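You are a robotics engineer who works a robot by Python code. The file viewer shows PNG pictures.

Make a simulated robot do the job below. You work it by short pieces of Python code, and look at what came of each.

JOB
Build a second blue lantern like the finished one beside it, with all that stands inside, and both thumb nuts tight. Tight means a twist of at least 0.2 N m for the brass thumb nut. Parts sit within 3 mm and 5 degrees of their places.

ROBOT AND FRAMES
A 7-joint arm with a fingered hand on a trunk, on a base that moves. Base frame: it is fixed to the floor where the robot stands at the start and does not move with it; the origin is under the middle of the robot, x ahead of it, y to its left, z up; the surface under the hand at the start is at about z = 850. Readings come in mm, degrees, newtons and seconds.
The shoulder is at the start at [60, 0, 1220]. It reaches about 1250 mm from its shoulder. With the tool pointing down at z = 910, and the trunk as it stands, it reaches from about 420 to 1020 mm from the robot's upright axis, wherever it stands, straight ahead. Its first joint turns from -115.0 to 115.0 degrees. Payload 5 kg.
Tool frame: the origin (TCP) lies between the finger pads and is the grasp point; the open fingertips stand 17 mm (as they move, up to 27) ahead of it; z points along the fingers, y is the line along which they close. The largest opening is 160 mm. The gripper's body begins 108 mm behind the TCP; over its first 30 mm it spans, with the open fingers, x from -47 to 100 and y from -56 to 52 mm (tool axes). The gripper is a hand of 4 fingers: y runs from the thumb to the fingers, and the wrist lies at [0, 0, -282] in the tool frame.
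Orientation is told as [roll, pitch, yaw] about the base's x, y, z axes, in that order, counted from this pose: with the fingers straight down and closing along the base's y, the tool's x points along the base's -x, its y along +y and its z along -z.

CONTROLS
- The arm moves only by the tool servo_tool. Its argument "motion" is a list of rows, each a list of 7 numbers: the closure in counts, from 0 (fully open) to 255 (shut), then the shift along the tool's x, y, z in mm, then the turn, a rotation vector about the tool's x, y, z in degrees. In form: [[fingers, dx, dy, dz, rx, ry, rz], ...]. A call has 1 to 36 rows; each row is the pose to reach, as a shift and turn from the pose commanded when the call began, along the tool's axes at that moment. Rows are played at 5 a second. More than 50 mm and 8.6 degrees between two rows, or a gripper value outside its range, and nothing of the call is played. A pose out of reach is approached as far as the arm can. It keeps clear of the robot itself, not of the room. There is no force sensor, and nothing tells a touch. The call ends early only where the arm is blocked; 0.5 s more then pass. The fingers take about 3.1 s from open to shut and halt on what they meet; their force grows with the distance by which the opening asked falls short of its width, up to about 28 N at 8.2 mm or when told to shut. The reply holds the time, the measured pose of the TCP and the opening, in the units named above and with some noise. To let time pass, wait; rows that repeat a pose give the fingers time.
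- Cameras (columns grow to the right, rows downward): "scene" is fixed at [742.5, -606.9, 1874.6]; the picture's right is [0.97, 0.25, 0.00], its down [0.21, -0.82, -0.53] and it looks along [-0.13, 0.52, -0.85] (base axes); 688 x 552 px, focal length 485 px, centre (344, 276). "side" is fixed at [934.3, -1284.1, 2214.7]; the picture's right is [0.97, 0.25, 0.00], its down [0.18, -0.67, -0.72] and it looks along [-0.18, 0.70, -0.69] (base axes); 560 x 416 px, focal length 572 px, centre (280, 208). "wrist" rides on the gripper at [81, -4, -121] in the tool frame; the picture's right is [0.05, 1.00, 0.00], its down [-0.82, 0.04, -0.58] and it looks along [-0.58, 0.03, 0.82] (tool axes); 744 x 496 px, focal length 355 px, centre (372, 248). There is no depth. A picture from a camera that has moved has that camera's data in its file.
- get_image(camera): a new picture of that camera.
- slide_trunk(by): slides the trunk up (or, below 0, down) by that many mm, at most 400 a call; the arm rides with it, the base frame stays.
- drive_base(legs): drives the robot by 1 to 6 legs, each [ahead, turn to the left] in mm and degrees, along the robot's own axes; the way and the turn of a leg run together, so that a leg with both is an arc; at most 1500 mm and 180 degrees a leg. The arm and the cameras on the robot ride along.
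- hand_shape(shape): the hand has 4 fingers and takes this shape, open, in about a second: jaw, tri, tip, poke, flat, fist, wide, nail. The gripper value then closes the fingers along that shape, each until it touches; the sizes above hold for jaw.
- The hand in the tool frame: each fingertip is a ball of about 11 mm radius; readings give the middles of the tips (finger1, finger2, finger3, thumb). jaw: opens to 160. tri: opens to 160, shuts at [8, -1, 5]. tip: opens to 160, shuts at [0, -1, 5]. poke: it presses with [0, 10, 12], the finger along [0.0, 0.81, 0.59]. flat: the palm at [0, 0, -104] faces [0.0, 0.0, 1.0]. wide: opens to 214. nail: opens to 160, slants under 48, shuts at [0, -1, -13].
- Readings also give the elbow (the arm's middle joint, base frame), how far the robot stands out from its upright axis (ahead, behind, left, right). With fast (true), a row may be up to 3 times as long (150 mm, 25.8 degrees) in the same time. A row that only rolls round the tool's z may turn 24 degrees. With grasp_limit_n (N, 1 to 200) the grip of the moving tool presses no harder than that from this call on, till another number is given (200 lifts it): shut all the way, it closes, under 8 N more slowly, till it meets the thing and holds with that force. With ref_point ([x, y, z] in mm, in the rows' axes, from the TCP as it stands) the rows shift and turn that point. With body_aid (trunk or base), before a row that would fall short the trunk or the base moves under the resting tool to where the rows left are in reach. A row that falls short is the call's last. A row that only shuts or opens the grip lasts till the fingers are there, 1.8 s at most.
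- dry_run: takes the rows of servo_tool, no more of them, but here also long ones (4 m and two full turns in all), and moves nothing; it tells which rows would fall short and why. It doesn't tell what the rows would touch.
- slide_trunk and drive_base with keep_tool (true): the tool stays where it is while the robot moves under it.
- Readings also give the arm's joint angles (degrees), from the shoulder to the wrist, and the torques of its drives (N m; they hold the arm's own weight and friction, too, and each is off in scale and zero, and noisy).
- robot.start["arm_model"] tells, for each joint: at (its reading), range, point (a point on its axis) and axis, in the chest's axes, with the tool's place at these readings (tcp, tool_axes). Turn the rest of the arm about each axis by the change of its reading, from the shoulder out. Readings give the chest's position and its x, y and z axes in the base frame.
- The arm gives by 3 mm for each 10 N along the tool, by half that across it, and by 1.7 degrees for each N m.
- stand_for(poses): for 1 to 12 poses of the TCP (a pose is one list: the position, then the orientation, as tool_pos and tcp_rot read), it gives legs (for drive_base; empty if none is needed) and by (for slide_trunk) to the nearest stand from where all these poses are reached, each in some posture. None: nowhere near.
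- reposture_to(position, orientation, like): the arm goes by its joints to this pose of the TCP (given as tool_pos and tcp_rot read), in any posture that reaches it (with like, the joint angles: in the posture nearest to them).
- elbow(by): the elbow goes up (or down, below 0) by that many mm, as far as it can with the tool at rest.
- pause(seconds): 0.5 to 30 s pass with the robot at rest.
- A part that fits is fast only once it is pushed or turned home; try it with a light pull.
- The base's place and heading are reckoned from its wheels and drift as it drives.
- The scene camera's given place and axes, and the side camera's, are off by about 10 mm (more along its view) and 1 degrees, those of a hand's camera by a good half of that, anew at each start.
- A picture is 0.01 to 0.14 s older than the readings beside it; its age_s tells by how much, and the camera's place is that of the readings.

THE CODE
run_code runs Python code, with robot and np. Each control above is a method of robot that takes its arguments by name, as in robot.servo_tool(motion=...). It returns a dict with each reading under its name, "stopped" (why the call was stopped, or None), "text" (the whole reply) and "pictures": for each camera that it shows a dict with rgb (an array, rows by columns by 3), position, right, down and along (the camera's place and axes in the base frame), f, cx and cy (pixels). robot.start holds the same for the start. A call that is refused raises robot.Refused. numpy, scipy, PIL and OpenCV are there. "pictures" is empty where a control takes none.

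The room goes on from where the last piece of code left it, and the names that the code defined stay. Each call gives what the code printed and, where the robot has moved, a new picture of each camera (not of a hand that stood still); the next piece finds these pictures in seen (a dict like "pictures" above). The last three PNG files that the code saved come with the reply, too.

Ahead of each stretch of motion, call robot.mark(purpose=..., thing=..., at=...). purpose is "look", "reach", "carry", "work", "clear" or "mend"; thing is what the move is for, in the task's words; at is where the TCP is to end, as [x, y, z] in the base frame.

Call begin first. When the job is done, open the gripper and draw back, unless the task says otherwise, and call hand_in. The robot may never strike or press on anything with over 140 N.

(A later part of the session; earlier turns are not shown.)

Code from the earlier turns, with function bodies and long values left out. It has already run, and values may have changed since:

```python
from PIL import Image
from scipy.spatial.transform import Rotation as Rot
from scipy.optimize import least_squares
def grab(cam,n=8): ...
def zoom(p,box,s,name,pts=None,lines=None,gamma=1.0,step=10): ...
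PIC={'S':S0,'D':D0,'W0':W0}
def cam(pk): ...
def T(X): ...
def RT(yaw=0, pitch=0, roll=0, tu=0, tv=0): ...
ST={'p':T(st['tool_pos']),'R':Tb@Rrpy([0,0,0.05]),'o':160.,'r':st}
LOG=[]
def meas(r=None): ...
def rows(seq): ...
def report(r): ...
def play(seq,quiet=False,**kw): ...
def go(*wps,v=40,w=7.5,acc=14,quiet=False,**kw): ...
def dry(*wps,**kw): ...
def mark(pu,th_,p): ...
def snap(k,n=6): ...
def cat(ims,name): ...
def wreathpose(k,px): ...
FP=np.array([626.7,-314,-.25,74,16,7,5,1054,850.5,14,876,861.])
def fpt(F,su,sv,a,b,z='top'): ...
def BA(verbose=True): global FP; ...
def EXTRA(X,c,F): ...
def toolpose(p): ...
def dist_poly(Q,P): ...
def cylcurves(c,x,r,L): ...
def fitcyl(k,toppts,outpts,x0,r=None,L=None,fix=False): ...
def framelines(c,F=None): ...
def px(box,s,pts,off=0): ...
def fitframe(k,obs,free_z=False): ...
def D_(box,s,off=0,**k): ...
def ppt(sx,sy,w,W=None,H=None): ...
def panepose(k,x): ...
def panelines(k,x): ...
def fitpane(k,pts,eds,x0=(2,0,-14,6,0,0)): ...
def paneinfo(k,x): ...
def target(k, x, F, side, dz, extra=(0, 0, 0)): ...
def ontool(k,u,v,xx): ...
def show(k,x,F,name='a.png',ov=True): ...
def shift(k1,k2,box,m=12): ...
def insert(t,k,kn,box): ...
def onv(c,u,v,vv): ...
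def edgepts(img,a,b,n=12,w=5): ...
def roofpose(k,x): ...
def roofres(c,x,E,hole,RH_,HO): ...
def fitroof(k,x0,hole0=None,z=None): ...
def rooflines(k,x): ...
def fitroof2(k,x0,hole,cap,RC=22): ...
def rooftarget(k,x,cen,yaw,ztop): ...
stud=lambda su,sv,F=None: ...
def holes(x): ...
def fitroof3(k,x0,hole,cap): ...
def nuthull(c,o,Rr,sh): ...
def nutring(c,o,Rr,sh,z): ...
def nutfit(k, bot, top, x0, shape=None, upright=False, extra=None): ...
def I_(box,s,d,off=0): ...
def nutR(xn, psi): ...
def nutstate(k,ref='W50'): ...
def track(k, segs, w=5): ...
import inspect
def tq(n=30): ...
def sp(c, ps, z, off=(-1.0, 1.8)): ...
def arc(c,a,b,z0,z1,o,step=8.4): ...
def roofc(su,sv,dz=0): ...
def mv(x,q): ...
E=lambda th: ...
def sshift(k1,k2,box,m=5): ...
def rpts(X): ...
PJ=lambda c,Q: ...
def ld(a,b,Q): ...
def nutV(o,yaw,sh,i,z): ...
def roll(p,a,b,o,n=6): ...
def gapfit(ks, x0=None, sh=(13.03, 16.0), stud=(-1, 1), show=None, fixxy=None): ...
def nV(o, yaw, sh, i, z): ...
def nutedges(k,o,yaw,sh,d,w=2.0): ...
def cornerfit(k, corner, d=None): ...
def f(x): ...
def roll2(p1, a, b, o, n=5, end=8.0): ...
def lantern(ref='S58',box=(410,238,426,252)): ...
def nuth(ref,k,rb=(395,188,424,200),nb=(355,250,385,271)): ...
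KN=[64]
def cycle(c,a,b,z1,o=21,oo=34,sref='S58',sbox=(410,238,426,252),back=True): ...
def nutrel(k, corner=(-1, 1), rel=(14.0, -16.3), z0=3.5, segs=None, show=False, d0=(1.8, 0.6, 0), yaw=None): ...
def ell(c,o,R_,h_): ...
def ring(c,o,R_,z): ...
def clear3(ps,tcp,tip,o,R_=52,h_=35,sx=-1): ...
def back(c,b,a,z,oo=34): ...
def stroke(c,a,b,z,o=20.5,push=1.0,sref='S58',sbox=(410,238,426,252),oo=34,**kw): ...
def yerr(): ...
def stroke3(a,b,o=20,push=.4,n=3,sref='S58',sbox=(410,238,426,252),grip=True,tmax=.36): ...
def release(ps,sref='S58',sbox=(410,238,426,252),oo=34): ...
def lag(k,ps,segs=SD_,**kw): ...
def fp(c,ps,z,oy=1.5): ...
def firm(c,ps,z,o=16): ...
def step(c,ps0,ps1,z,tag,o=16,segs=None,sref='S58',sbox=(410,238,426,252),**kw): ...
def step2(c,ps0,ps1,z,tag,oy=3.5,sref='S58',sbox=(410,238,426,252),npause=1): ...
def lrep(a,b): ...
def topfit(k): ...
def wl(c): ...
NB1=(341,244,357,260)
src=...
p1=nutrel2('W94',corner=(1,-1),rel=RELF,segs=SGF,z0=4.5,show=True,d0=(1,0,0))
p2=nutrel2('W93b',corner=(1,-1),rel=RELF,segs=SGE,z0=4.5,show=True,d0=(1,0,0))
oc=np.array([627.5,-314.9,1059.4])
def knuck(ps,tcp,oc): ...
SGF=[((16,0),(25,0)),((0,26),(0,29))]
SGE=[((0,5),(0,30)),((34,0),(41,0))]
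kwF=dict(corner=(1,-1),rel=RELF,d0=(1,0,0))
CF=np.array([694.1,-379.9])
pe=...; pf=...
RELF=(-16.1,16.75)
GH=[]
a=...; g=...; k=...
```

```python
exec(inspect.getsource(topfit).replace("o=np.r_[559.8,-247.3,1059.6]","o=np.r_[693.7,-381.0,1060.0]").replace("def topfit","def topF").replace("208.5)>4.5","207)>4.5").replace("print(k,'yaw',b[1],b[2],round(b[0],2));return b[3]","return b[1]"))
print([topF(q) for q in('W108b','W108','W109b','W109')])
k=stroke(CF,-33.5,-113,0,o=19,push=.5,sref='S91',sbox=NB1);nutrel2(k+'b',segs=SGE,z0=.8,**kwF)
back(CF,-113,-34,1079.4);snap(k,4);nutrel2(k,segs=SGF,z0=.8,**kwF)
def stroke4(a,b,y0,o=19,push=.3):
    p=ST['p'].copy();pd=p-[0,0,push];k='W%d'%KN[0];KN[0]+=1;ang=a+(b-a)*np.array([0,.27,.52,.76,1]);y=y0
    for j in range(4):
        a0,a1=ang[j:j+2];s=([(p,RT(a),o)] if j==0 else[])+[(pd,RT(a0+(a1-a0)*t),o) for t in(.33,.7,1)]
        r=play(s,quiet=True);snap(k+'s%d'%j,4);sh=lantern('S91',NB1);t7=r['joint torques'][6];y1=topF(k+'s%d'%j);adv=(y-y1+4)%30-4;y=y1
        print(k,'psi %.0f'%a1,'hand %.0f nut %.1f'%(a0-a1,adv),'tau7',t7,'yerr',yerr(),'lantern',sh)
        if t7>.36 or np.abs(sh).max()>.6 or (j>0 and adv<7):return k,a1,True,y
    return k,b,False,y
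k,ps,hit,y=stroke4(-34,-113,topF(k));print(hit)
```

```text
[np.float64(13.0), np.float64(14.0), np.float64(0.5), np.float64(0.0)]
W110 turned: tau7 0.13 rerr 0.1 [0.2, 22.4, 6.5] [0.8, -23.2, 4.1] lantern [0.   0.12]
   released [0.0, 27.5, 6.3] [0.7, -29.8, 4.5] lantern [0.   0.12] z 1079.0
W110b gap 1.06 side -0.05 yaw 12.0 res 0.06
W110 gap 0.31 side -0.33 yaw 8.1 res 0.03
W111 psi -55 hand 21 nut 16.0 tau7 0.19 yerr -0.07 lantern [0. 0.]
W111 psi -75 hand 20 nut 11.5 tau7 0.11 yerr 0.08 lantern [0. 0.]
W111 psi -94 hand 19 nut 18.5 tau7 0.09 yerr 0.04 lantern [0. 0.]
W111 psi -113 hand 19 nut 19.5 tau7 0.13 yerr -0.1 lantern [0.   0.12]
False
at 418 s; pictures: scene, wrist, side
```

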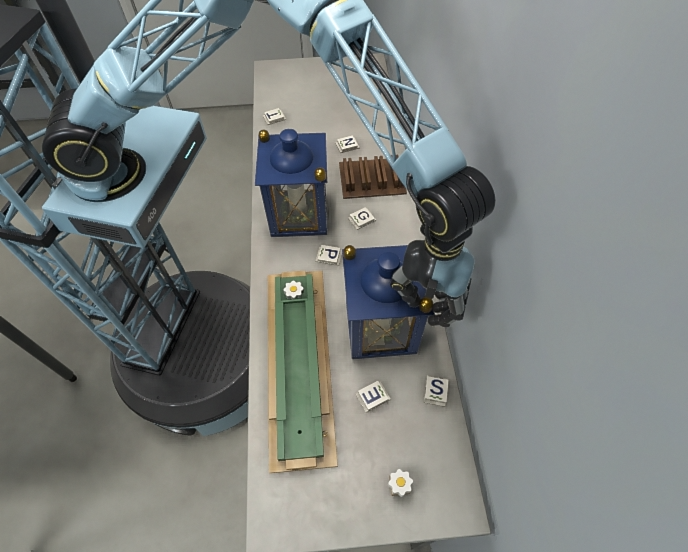

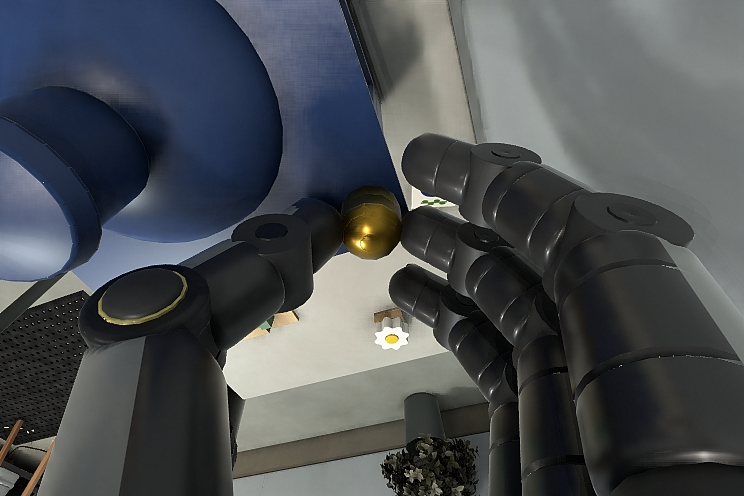

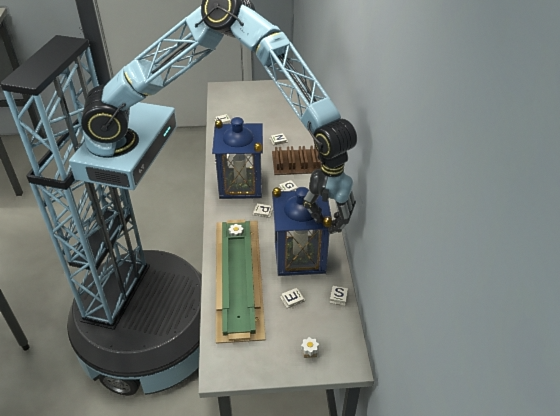

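```python
for i in range(4):
    release(-113,'S91',NB1);snap(k+'b',4);nutrel2(k+'b',segs=SGE,z0=.5,**kwF)
    back(CF,-113,-34,1079.3);snap(k,4);nutrel2(k,segs=SGF,z0=.5,**kwF)
    k,ps,hit,y=stroke4(-34,-113,topF(k))
    if hit:break
print(hit,ps,ST['r']['time'],ST['r']['fingertips'])
cat([zoom(PIC[q],(335,175,415,275),5,None,gamma=.6) for q in[k+'s%d'%j for j in range(4)] if q in PIC],'a.png')
```

```text
released [0.1, 27.2, 6.3] [0.0, -29.6, 4.2] lantern [0.   0.12]
W111b gap 0.82 side -0.16 yaw 7.0 res 0.05
W111 gap 1.91 side 0.72 yaw 0.1 res 0.21
W112 psi -55 hand 21 nut 0.0 tau7 -0.11 yerr 0.23 lantern [-3.75 -3.12]
True -55.33 422.9 [[29.7, 34.2, 5.4], [-0.4, 14.8, 3.6], [-29.2, 12.7, 2.8], [0.2, -10.6, -0.7]]
at 423 s; pictures: scene, wrist, side, a.png
```

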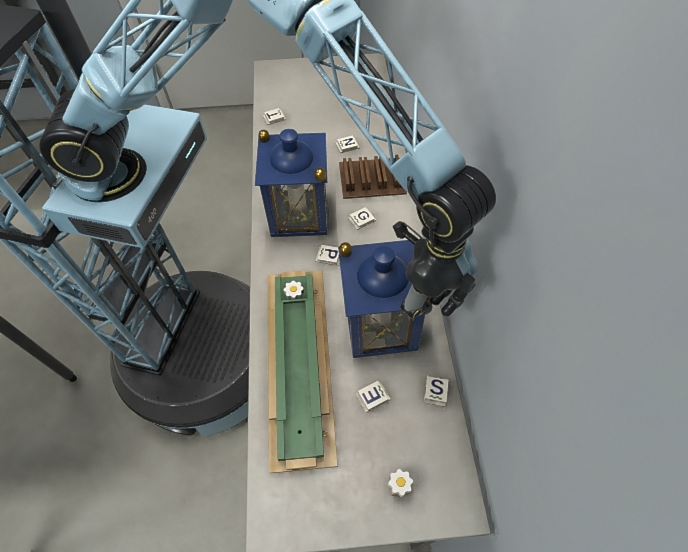

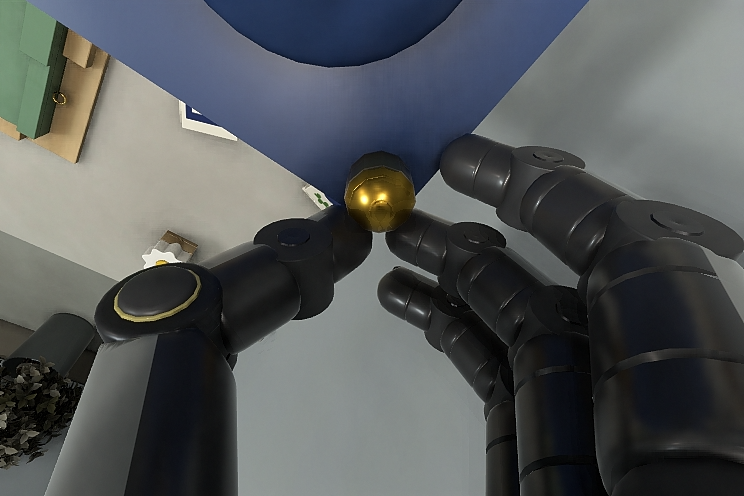

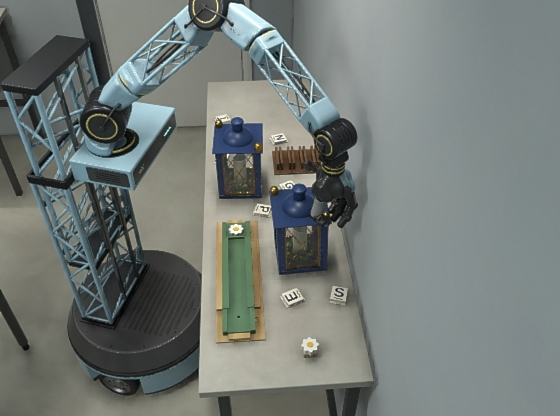

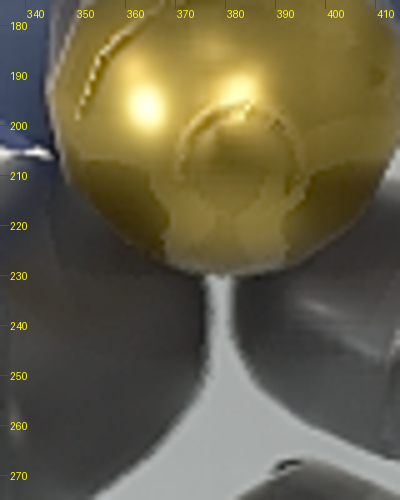

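```python
snap('W113');PIC['S113']=grab('scene',8);PIC['D113']=grab('side',8);print(ST['p'],meas()[0],ST['r']['joint torques'])
for d,r_ in LOG[-4:]:print(d['p'],T(r_['tool_pos']),r_['fingertips'],r_['joint torques'])
cat([Image.fromarray((255*(PIC[q]['rgb']/255.)**.7).astype(np.uint8)) for q in('W111','W113')],'c.png')
zoom(PIC['W113'],(150,0,610,330),3,'a.png',gamma=.6,step=20)
cat([zoom(PIC[k],(325,225,455,370),6,None,gamma=.7) for k in('S91','S113')],'b.png')
```

```text
[ 694.1 -379.9 1079. ] [ 698.28 -386.28 1083.  ] [-2.81, -41.92, -6.94, -6.59, -1.24, 5.92, -0.11]
[ 694.1 -379.9 1079.1] [ 692.76 -382.05 1079.2 ] [[29.6, 19.7, 5.7], [-0.4, 21.6, 6.8], [-30.0, 19.7, 6.2], [0.4, -23.4, 4.1]] [0.11, -48.18, -13.52, -15.88, 0.22, 0.03, 0.13]
[ 694.1 -379.9 1079.1] [ 693.01 -381.61 1079.1 ] [[29.6, 26.5, 6.6], [0.1, 27.2, 6.3], [-31.0, 27.1, 5.6], [0.0, -29.6, 4.2]] [0.83, -46.71, -13.28, -14.58, -0.35, 0.42, 0.15]
[ 694.1 -379.9 1079.3] [ 700.28 -379.57 1084.2 ] [[29.9, 38.8, 7.3], [0.1, 27.2, 6.3], [-31.0, 27.1, 5.6], [0.0, -29.6, 4.2]] [8.32, -36.97, -13.26, -4.96, -4.23, 3.4, -0.9]
[ 694.1 -379.9 1079. ] [ 698.28 -386.28 1083.  ] [[29.7, 34.2, 5.4], [-0.4, 14.8, 3.6], [-29.2, 12.7, 2.8], [0.2, -10.6, -0.7]] [-2.81, -41.92, -6.94, -6.59, -1.24, 5.92, -0.11]
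at 423 s; pictures: c.png, a.png, b.png
```

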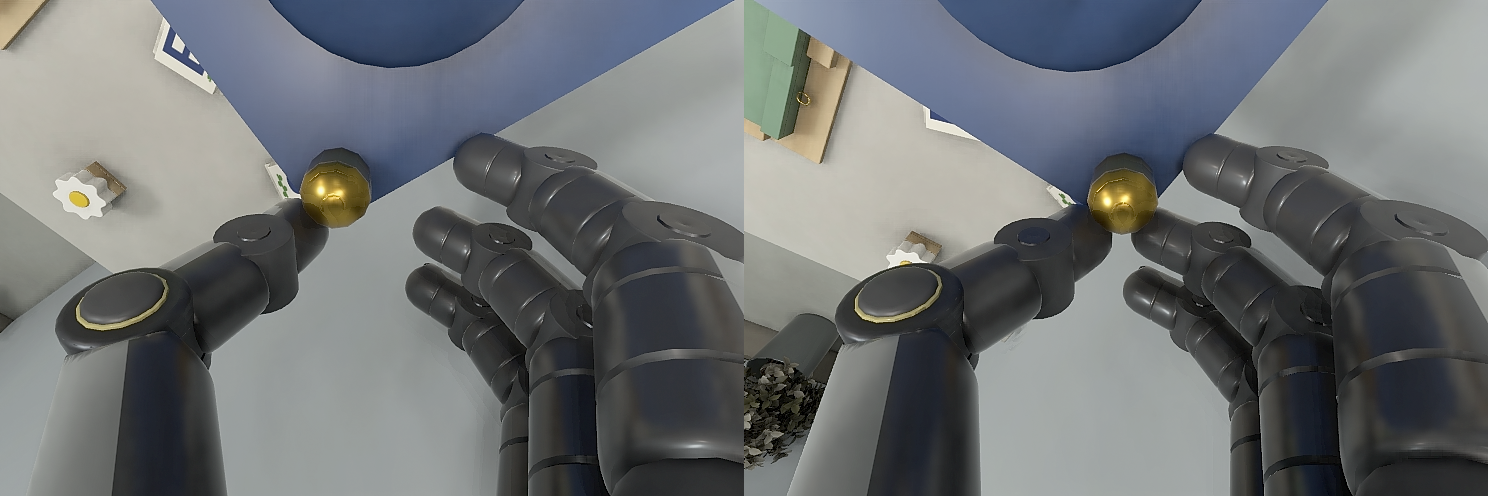

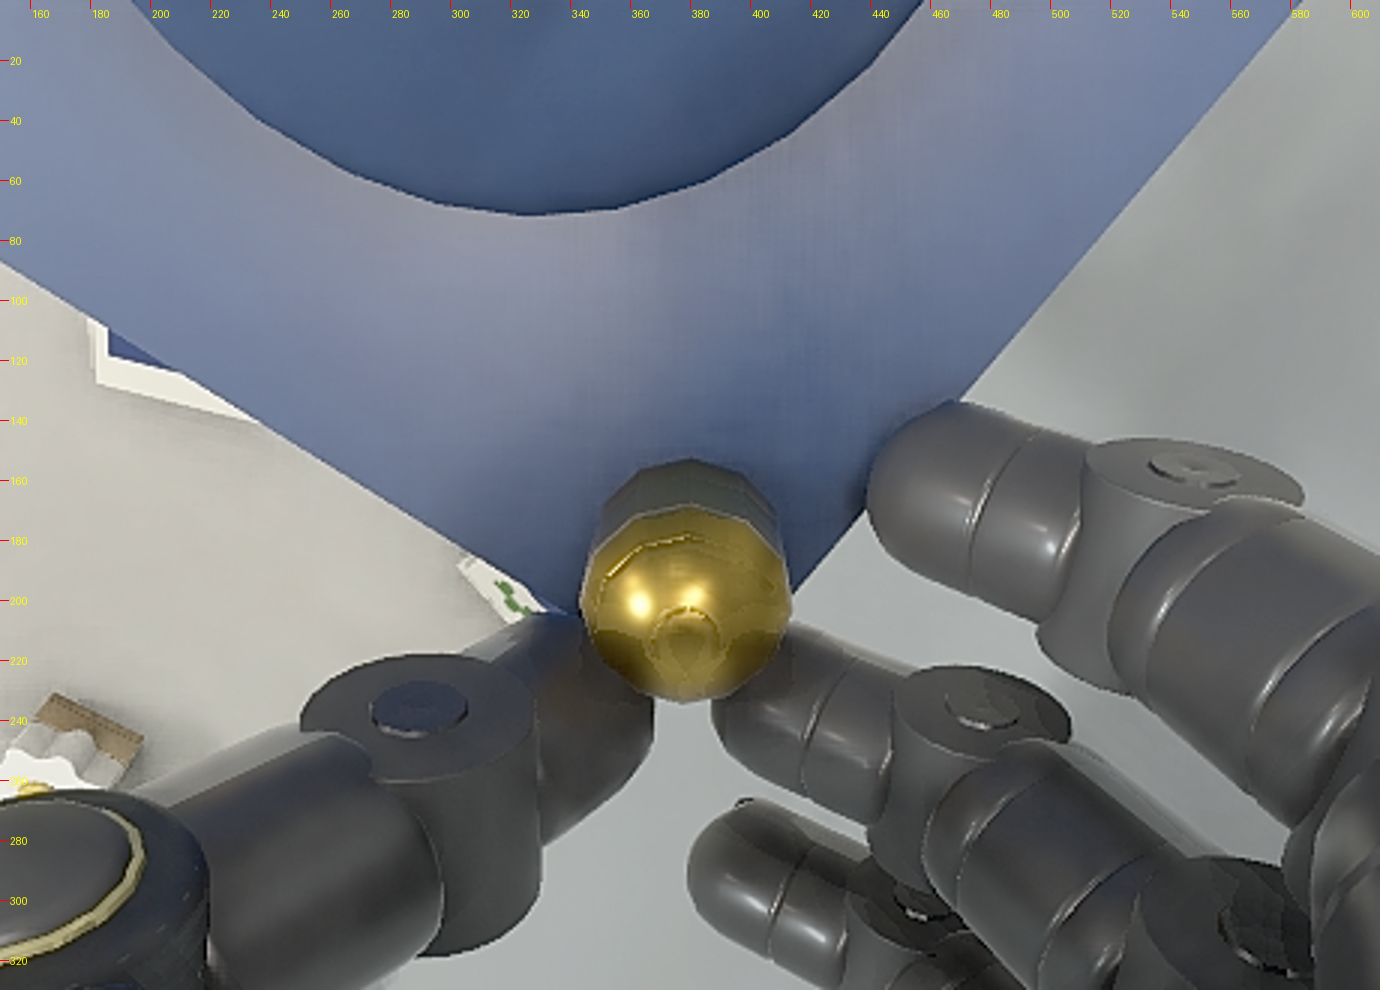

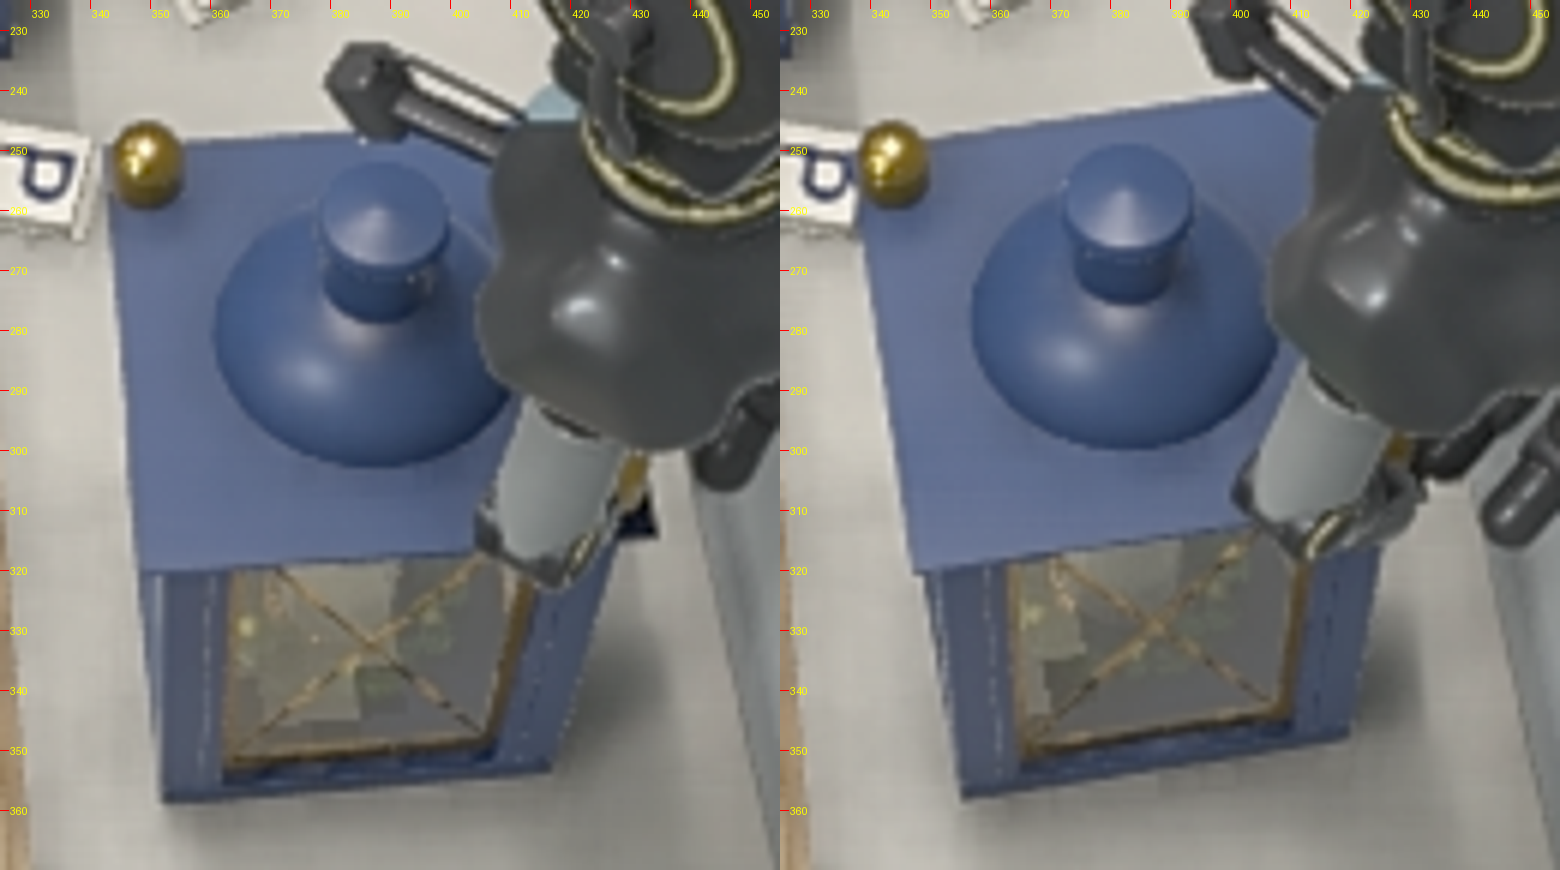

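```python
XR2=np.r_[FP[:2]+[1.0,-.4],1059.4,0,0,-.8];RC=rpts(XR2)  # NR,NL,FL,FR
PV=np.array([626.5-74.68,-314.2+74.68,850.7])
obs=[(RC[0],(347.7,320.3),(348.2,320.7)),(fpt(FP,-1,-1,'0','0','tab'),(355.3,358.3),(352.2,358.8)),(fpt(FP,1,-1,'0','0','tab'),(419.8,347.8),(416.8,353.5)),(np.r_[XR2[:2],1133],(382.8,257.8),(388.8,260.8)),(np.array([559.9,-247.3,1073]),(343.7,252.2),(349.7,252.2))]
im=PIC['W113']['rgb'];cw=cam('W113');cs=cam('S113')
ER=edgepts(im,(155,89.5),(295,180),10,3);EF=np.vstack([edgepts(im,(578,5),(475,126),8,3),edgepts(im,(435,173),(417,193),3,3)])
bn={-1:(350.5,173),0:(362,157.7),1:(380,152.3),2:(397.5,158)}
def f(x):
    r=[]
    for q,a,b in obs:r+=list((PJ(cs,mv(x,q))+np.array(b)-PJ(cs,q)-a)/.35)
    P=PJ(cw,[mv(x,q) for q in(RC[3],RC[3]*.6+RC[0]*.4,RC[3]*.6+RC[2]*.4)]);r+=list(np.array(ld(P[0],P[1],ER)+ld(P[0],P[2],EF))/3)
    for i,q in bn.items():r+=list((PJ(cw,mv(x,nV(np.array([693.7,-381,1060]),x[6],(12.9,16),i+1,0)))-q)/2)
    zs=[mv(x,fpt(FP,a,b,'0','0','tab'))[2] for a in(-1,1) for b in(-1,1)];r.append((min(zs)-850.6)/.2)
    return np.array(r)
s=min([least_squares(f,[0,0,0,-1,-3,3,y0]) for y0 in(-70,-55,-40)],key=lambda s:s.cost);XT=s.x;print(XT,np.round(s.fun,1))
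print('base corners',[mv(XT,fpt(FP,a,b,'0','0','tab')) for a in(-1,1) for b in(-1,1)]);print('roof',[mv(XT,q) for q in RC[:4]],'nut',mv(XT,np.array([693.7,-381,1060])))
p,R=toolpose(PIC['W113']);Rl=Rot.from_rotvec(np.radians(XT[3:6]));print('tool',p,Rot.from_matrix(R@ST['R'].T).as_rotvec(degrees=True))
for t in ST['r']['fingertips']:
    q=p+R@t;print('tip',q,'from FR corner (lantern axes)',Rl.inv().apply(q-mv(XT,RC[3])))
print(PIC['S113']['r']['text'],ST['r']['stands out'])
```

```text
[-1.46 -0.24  0.03 -0.28 -2.71  3.61 -7.79] [-0.8  0.7  1.1  0.  -0.1  0.4  0.5 -0.5  0.9 -0.1  0.3  0.3  0.1 -0.7  0.1  0.1  0.  -0.  -0.1 -0.2  0.4  0.4  0.3  0.2  0.2  0.1  0.  -0.  -0.3
 -0.3 -0.4  0.6 -1.3  0.4  0.3 -0.4  0.4 -0.8 -0.7  0.3]
base corners [array([ 559.44, -388.51,  851.58]), array([ 550.65, -239.42,  850.65]), array([ 708.37, -379.69,  858.62]), array([ 699.57, -230.6 ,  857.69])]
roof [array([ 542.02, -396.  , 1059.8 ]), array([ 533.92, -230.5 , 1058.85]), array([ 699.24, -222.37, 1066.67]), array([ 707.33, -387.87, 1067.62])] nut [ 690.76 -371.31 1067.38]
tool [ 698.21 -386.49 1082.77] [-0.41 -0.69  0.15]
tip [ 709.4  -342.62 1077.19] from FR corner (lantern axes) [ 5.36 44.97  9.62]
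tip [ 710.64 -378.39 1079.26] from FR corner (lantern axes) [ 4.44  9.18 11.5 ]
tip [ 725.35 -403.22 1080.41] from FR corner (lantern axes) [ 17.59 -16.54  11.87]
tip [ 689.39 -392.37 1083.4 ] from FR corner (lantern axes) [-17.43  -3.47  16.6 ]
taken [860.0, 310.0, 350.0, 350.0]
at 423 s; pictures: none, as the robot has not moved
```

```python
p,R=toolpose(PIC['W113']);ims=[]
kn=[p+R@np.array([x,y,-49]) for x,y in((-42,74),(-42,62),(-18,74),(12,74),(42,74),(-30,52))]
for k,box,sc in(('S113',(420,230,500,330),9),('D113',(315,165,375,235),12)):
    c=cam(k);ims.append(zoom(PIC[k],box,sc,None,gamma=.6,pts=PJ(c,kn),lines=[PJ(c,[(790,-300,1132),(790,-460,1132)])]))
cat(ims,'a.png');print(np.array(kn))
```

```text
[[ 782.36 -378.36 1132.73]
 [ 772.51 -385.21 1132.66]
 [ 768.65 -358.66 1132.42]
 [ 751.52 -334.03 1132.04]
 [ 734.39 -309.41 1131.66]
 [ 757.44 -381.07 1132.45]]
at 423 s; pictures: a.png
```

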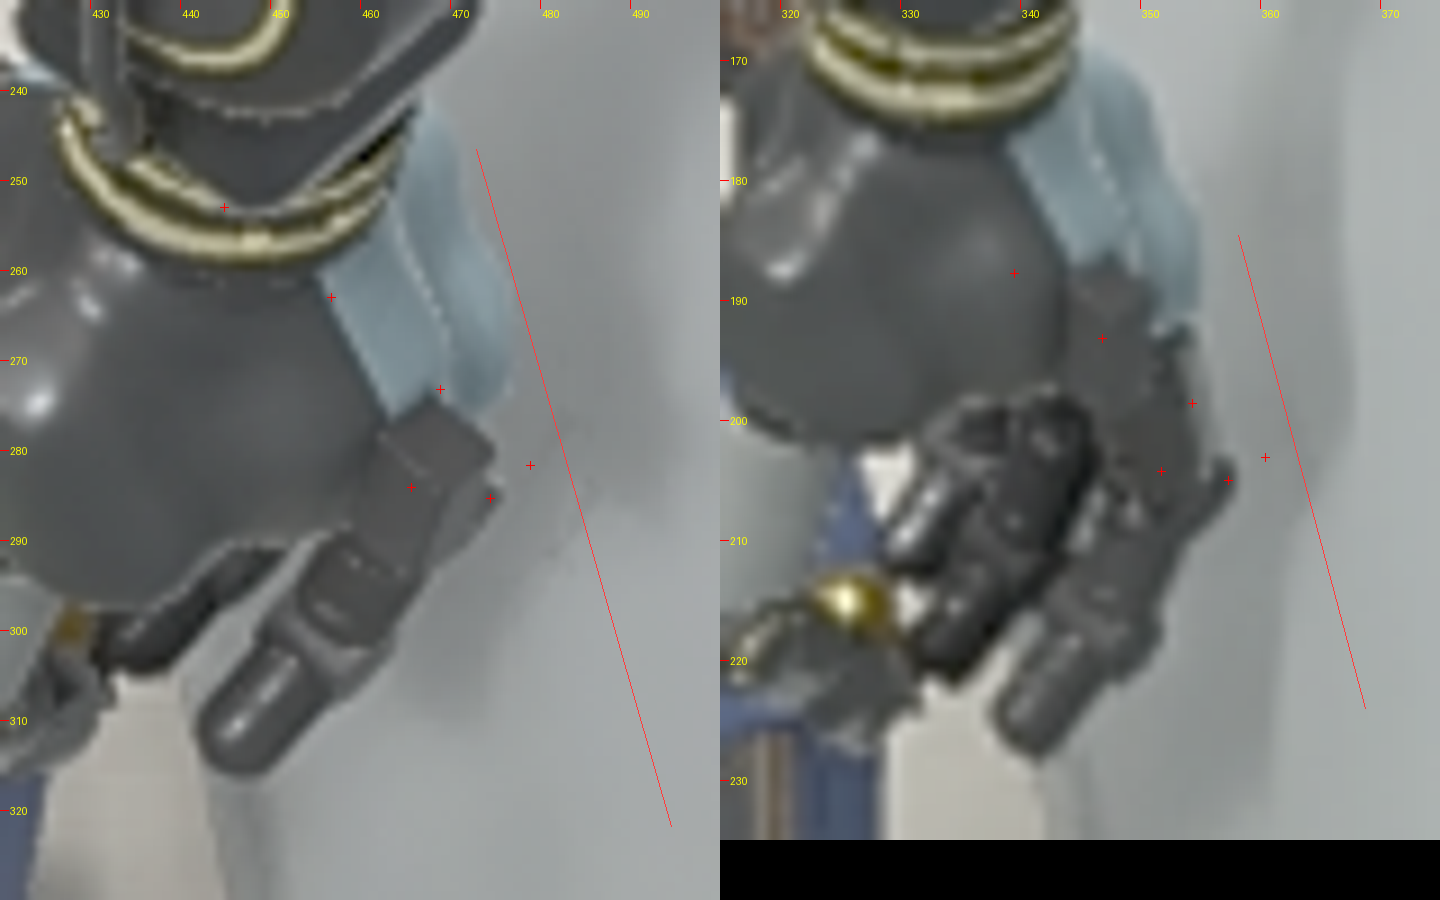

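```python
p0=ST['p'].copy();R0_=ST['R'].copy();A=np.array([697.3,-384.0,1083.2]);Bq=np.array([707,-396.5,1084.5])
seq=[(p0+(A-p0)*t,R0_,19) for t in(.25,.5,.75,1)]+[(A+(Bq-A)*t,RT(-55.33,tv=-3*t),19) for t in np.arange(1,13)/12]
print((RT(-55.33,tv=-3)@np.array([0,0,-100])))
mark('mend','blue lantern',Bq)
play(seq);r=robot.pause(seconds=.5);ST['r']=r;print(r['fingertips'])
snap('W114');PIC['S114']=grab('scene',8);PIC['D114']=grab('side',8)
zoom(PIC['W114'],(150,0,610,330),3,'a.png',gamma=.6,step=20)
cat([zoom(PIC[k],(325,225,455,370),6,None,gamma=.7) for k in('S91','S114')],'b.png')
cat([zoom(PIC[k],(255,170,365,290),6,None,gamma=.7) for k in('D87','D114')],'c.png')
```

```text
[-5.23  0.   99.86]
t 426.9 pos [ 707.89 -393.08 1085.6 ] err [0.89 3.42 1.1 ] rerr [ 0.36 -0.15  0.38] open 19.0 stopped None
   q [-13.0, 42.4, -37.8, 87.7, 31.8, 58.1, -87.7] tau [8.62, -46.47, -16.99, -14.75, -2.31, -1.71, 0.09]
[[30.1, 21.7, 7.0], [-0.1, 20.4, 5.7], [-29.6, 20.0, 6.8], [-0.1, -21.5, 3.7]]
at 427 s; pictures: scene, wrist, side, a.png, b.png, c.png
```

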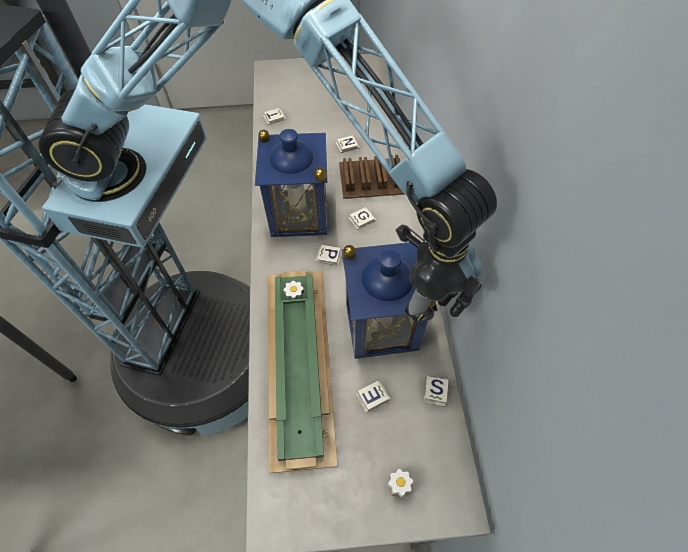

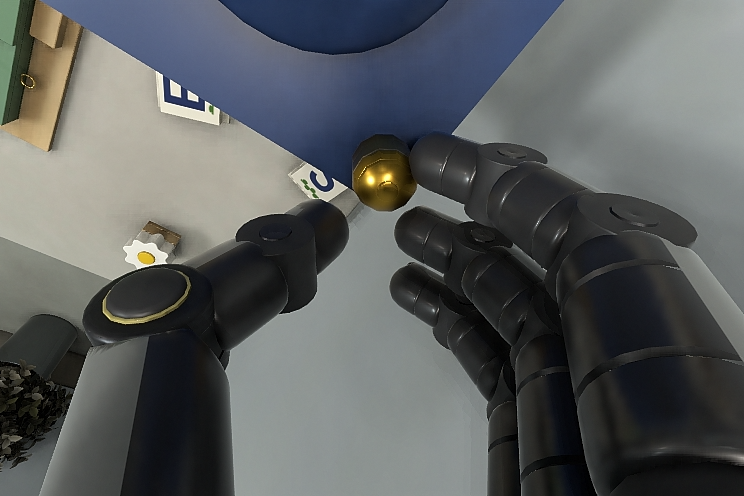

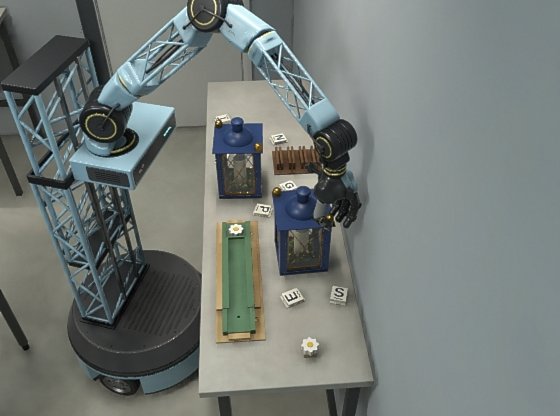

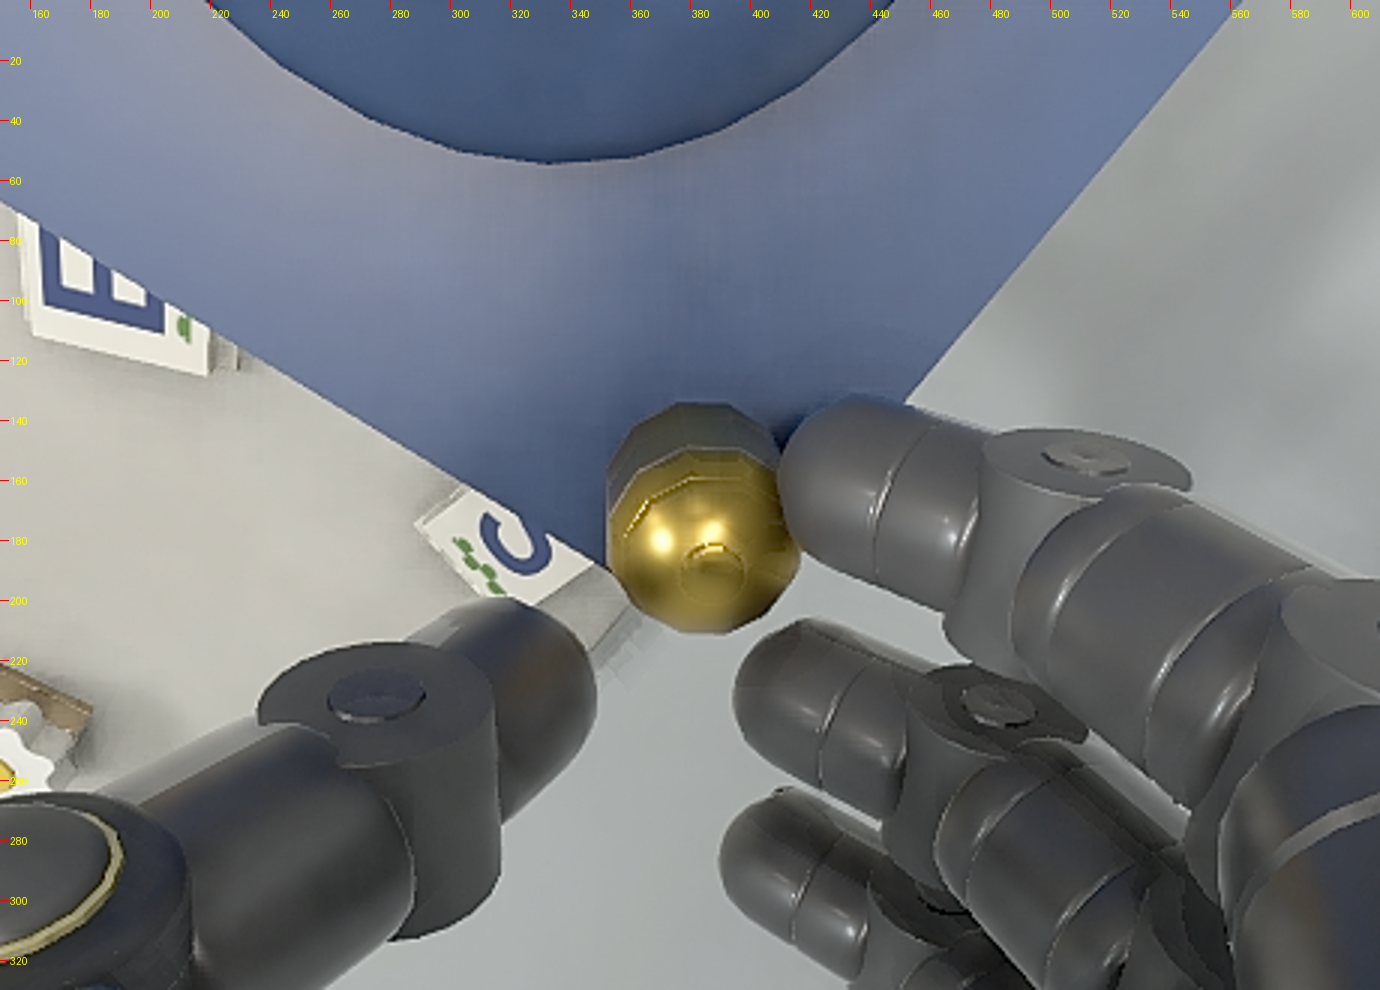

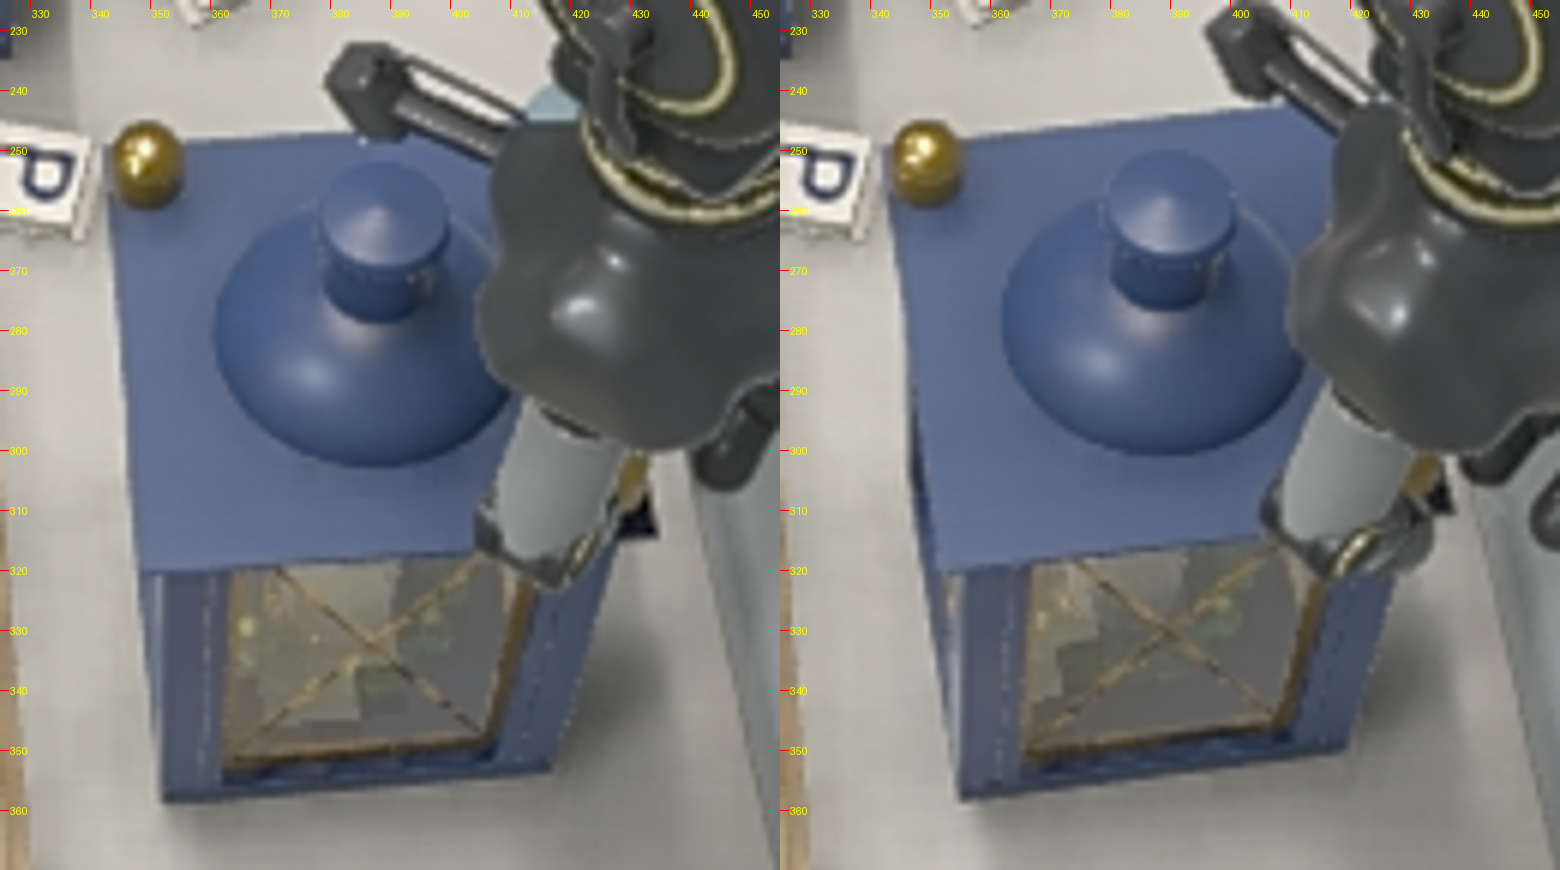

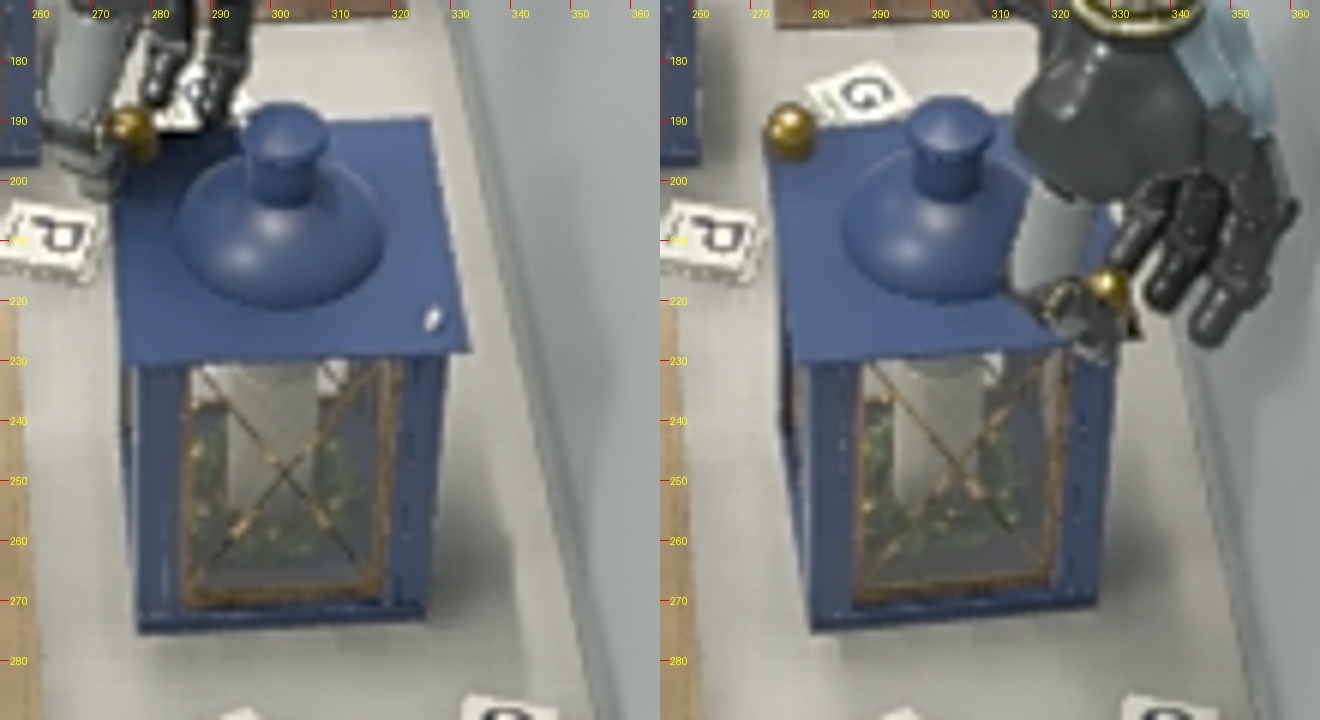

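```python
pq=np.array([701.3,-370.6,1084.5]);mark('mend','second thumb nut',pq)
go(dict(p=ST['p']+[1,5,0],o=28,v=1.5,r=2),dict(p=ST['p']+[1,12,0],o=37,r=4),dict(p=pq,R=RT(-48),o=37),v=6,acc=3)
r=robot.pause(seconds=.5);ST['r']=r;print(r['fingertips'])
snap('W115');PIC['S115']=grab('scene',12);PIC['D115']=grab('side',12)
zoom(PIC['W115'],(150,0,610,330),3,'a.png',gamma=.6,step=20)
cat([zoom(PIC[k],(340,305,440,370),8,None,gamma=.6) for k in('S87','S115')],'b.png')
cat([zoom(PIC[k],(268,215,338,282),11,None,gamma=.6) for k in('D87','D115')],'c.png')
```

```text
t 429.7 pos [ 702.35 -371.71 1084.4 ] err [ 1.05 -1.11 -0.1 ] rerr [-0.06  0.22  0.2 ] open 36.9 stopped None
   q [-15.3, 42.1, -38.0, 88.3, 28.4, 59.7, -91.3] tau [1.17, -47.0, -10.68, -16.22, -0.16, 0.22, 0.1]
[[30.3, 29.4, 5.4], [-0.6, 28.7, 6.0], [-29.7, 29.6, 5.8], [0.1, -31.4, 3.5]]
at 430 s; pictures: scene, wrist, side, a.png, b.png, c.png
```

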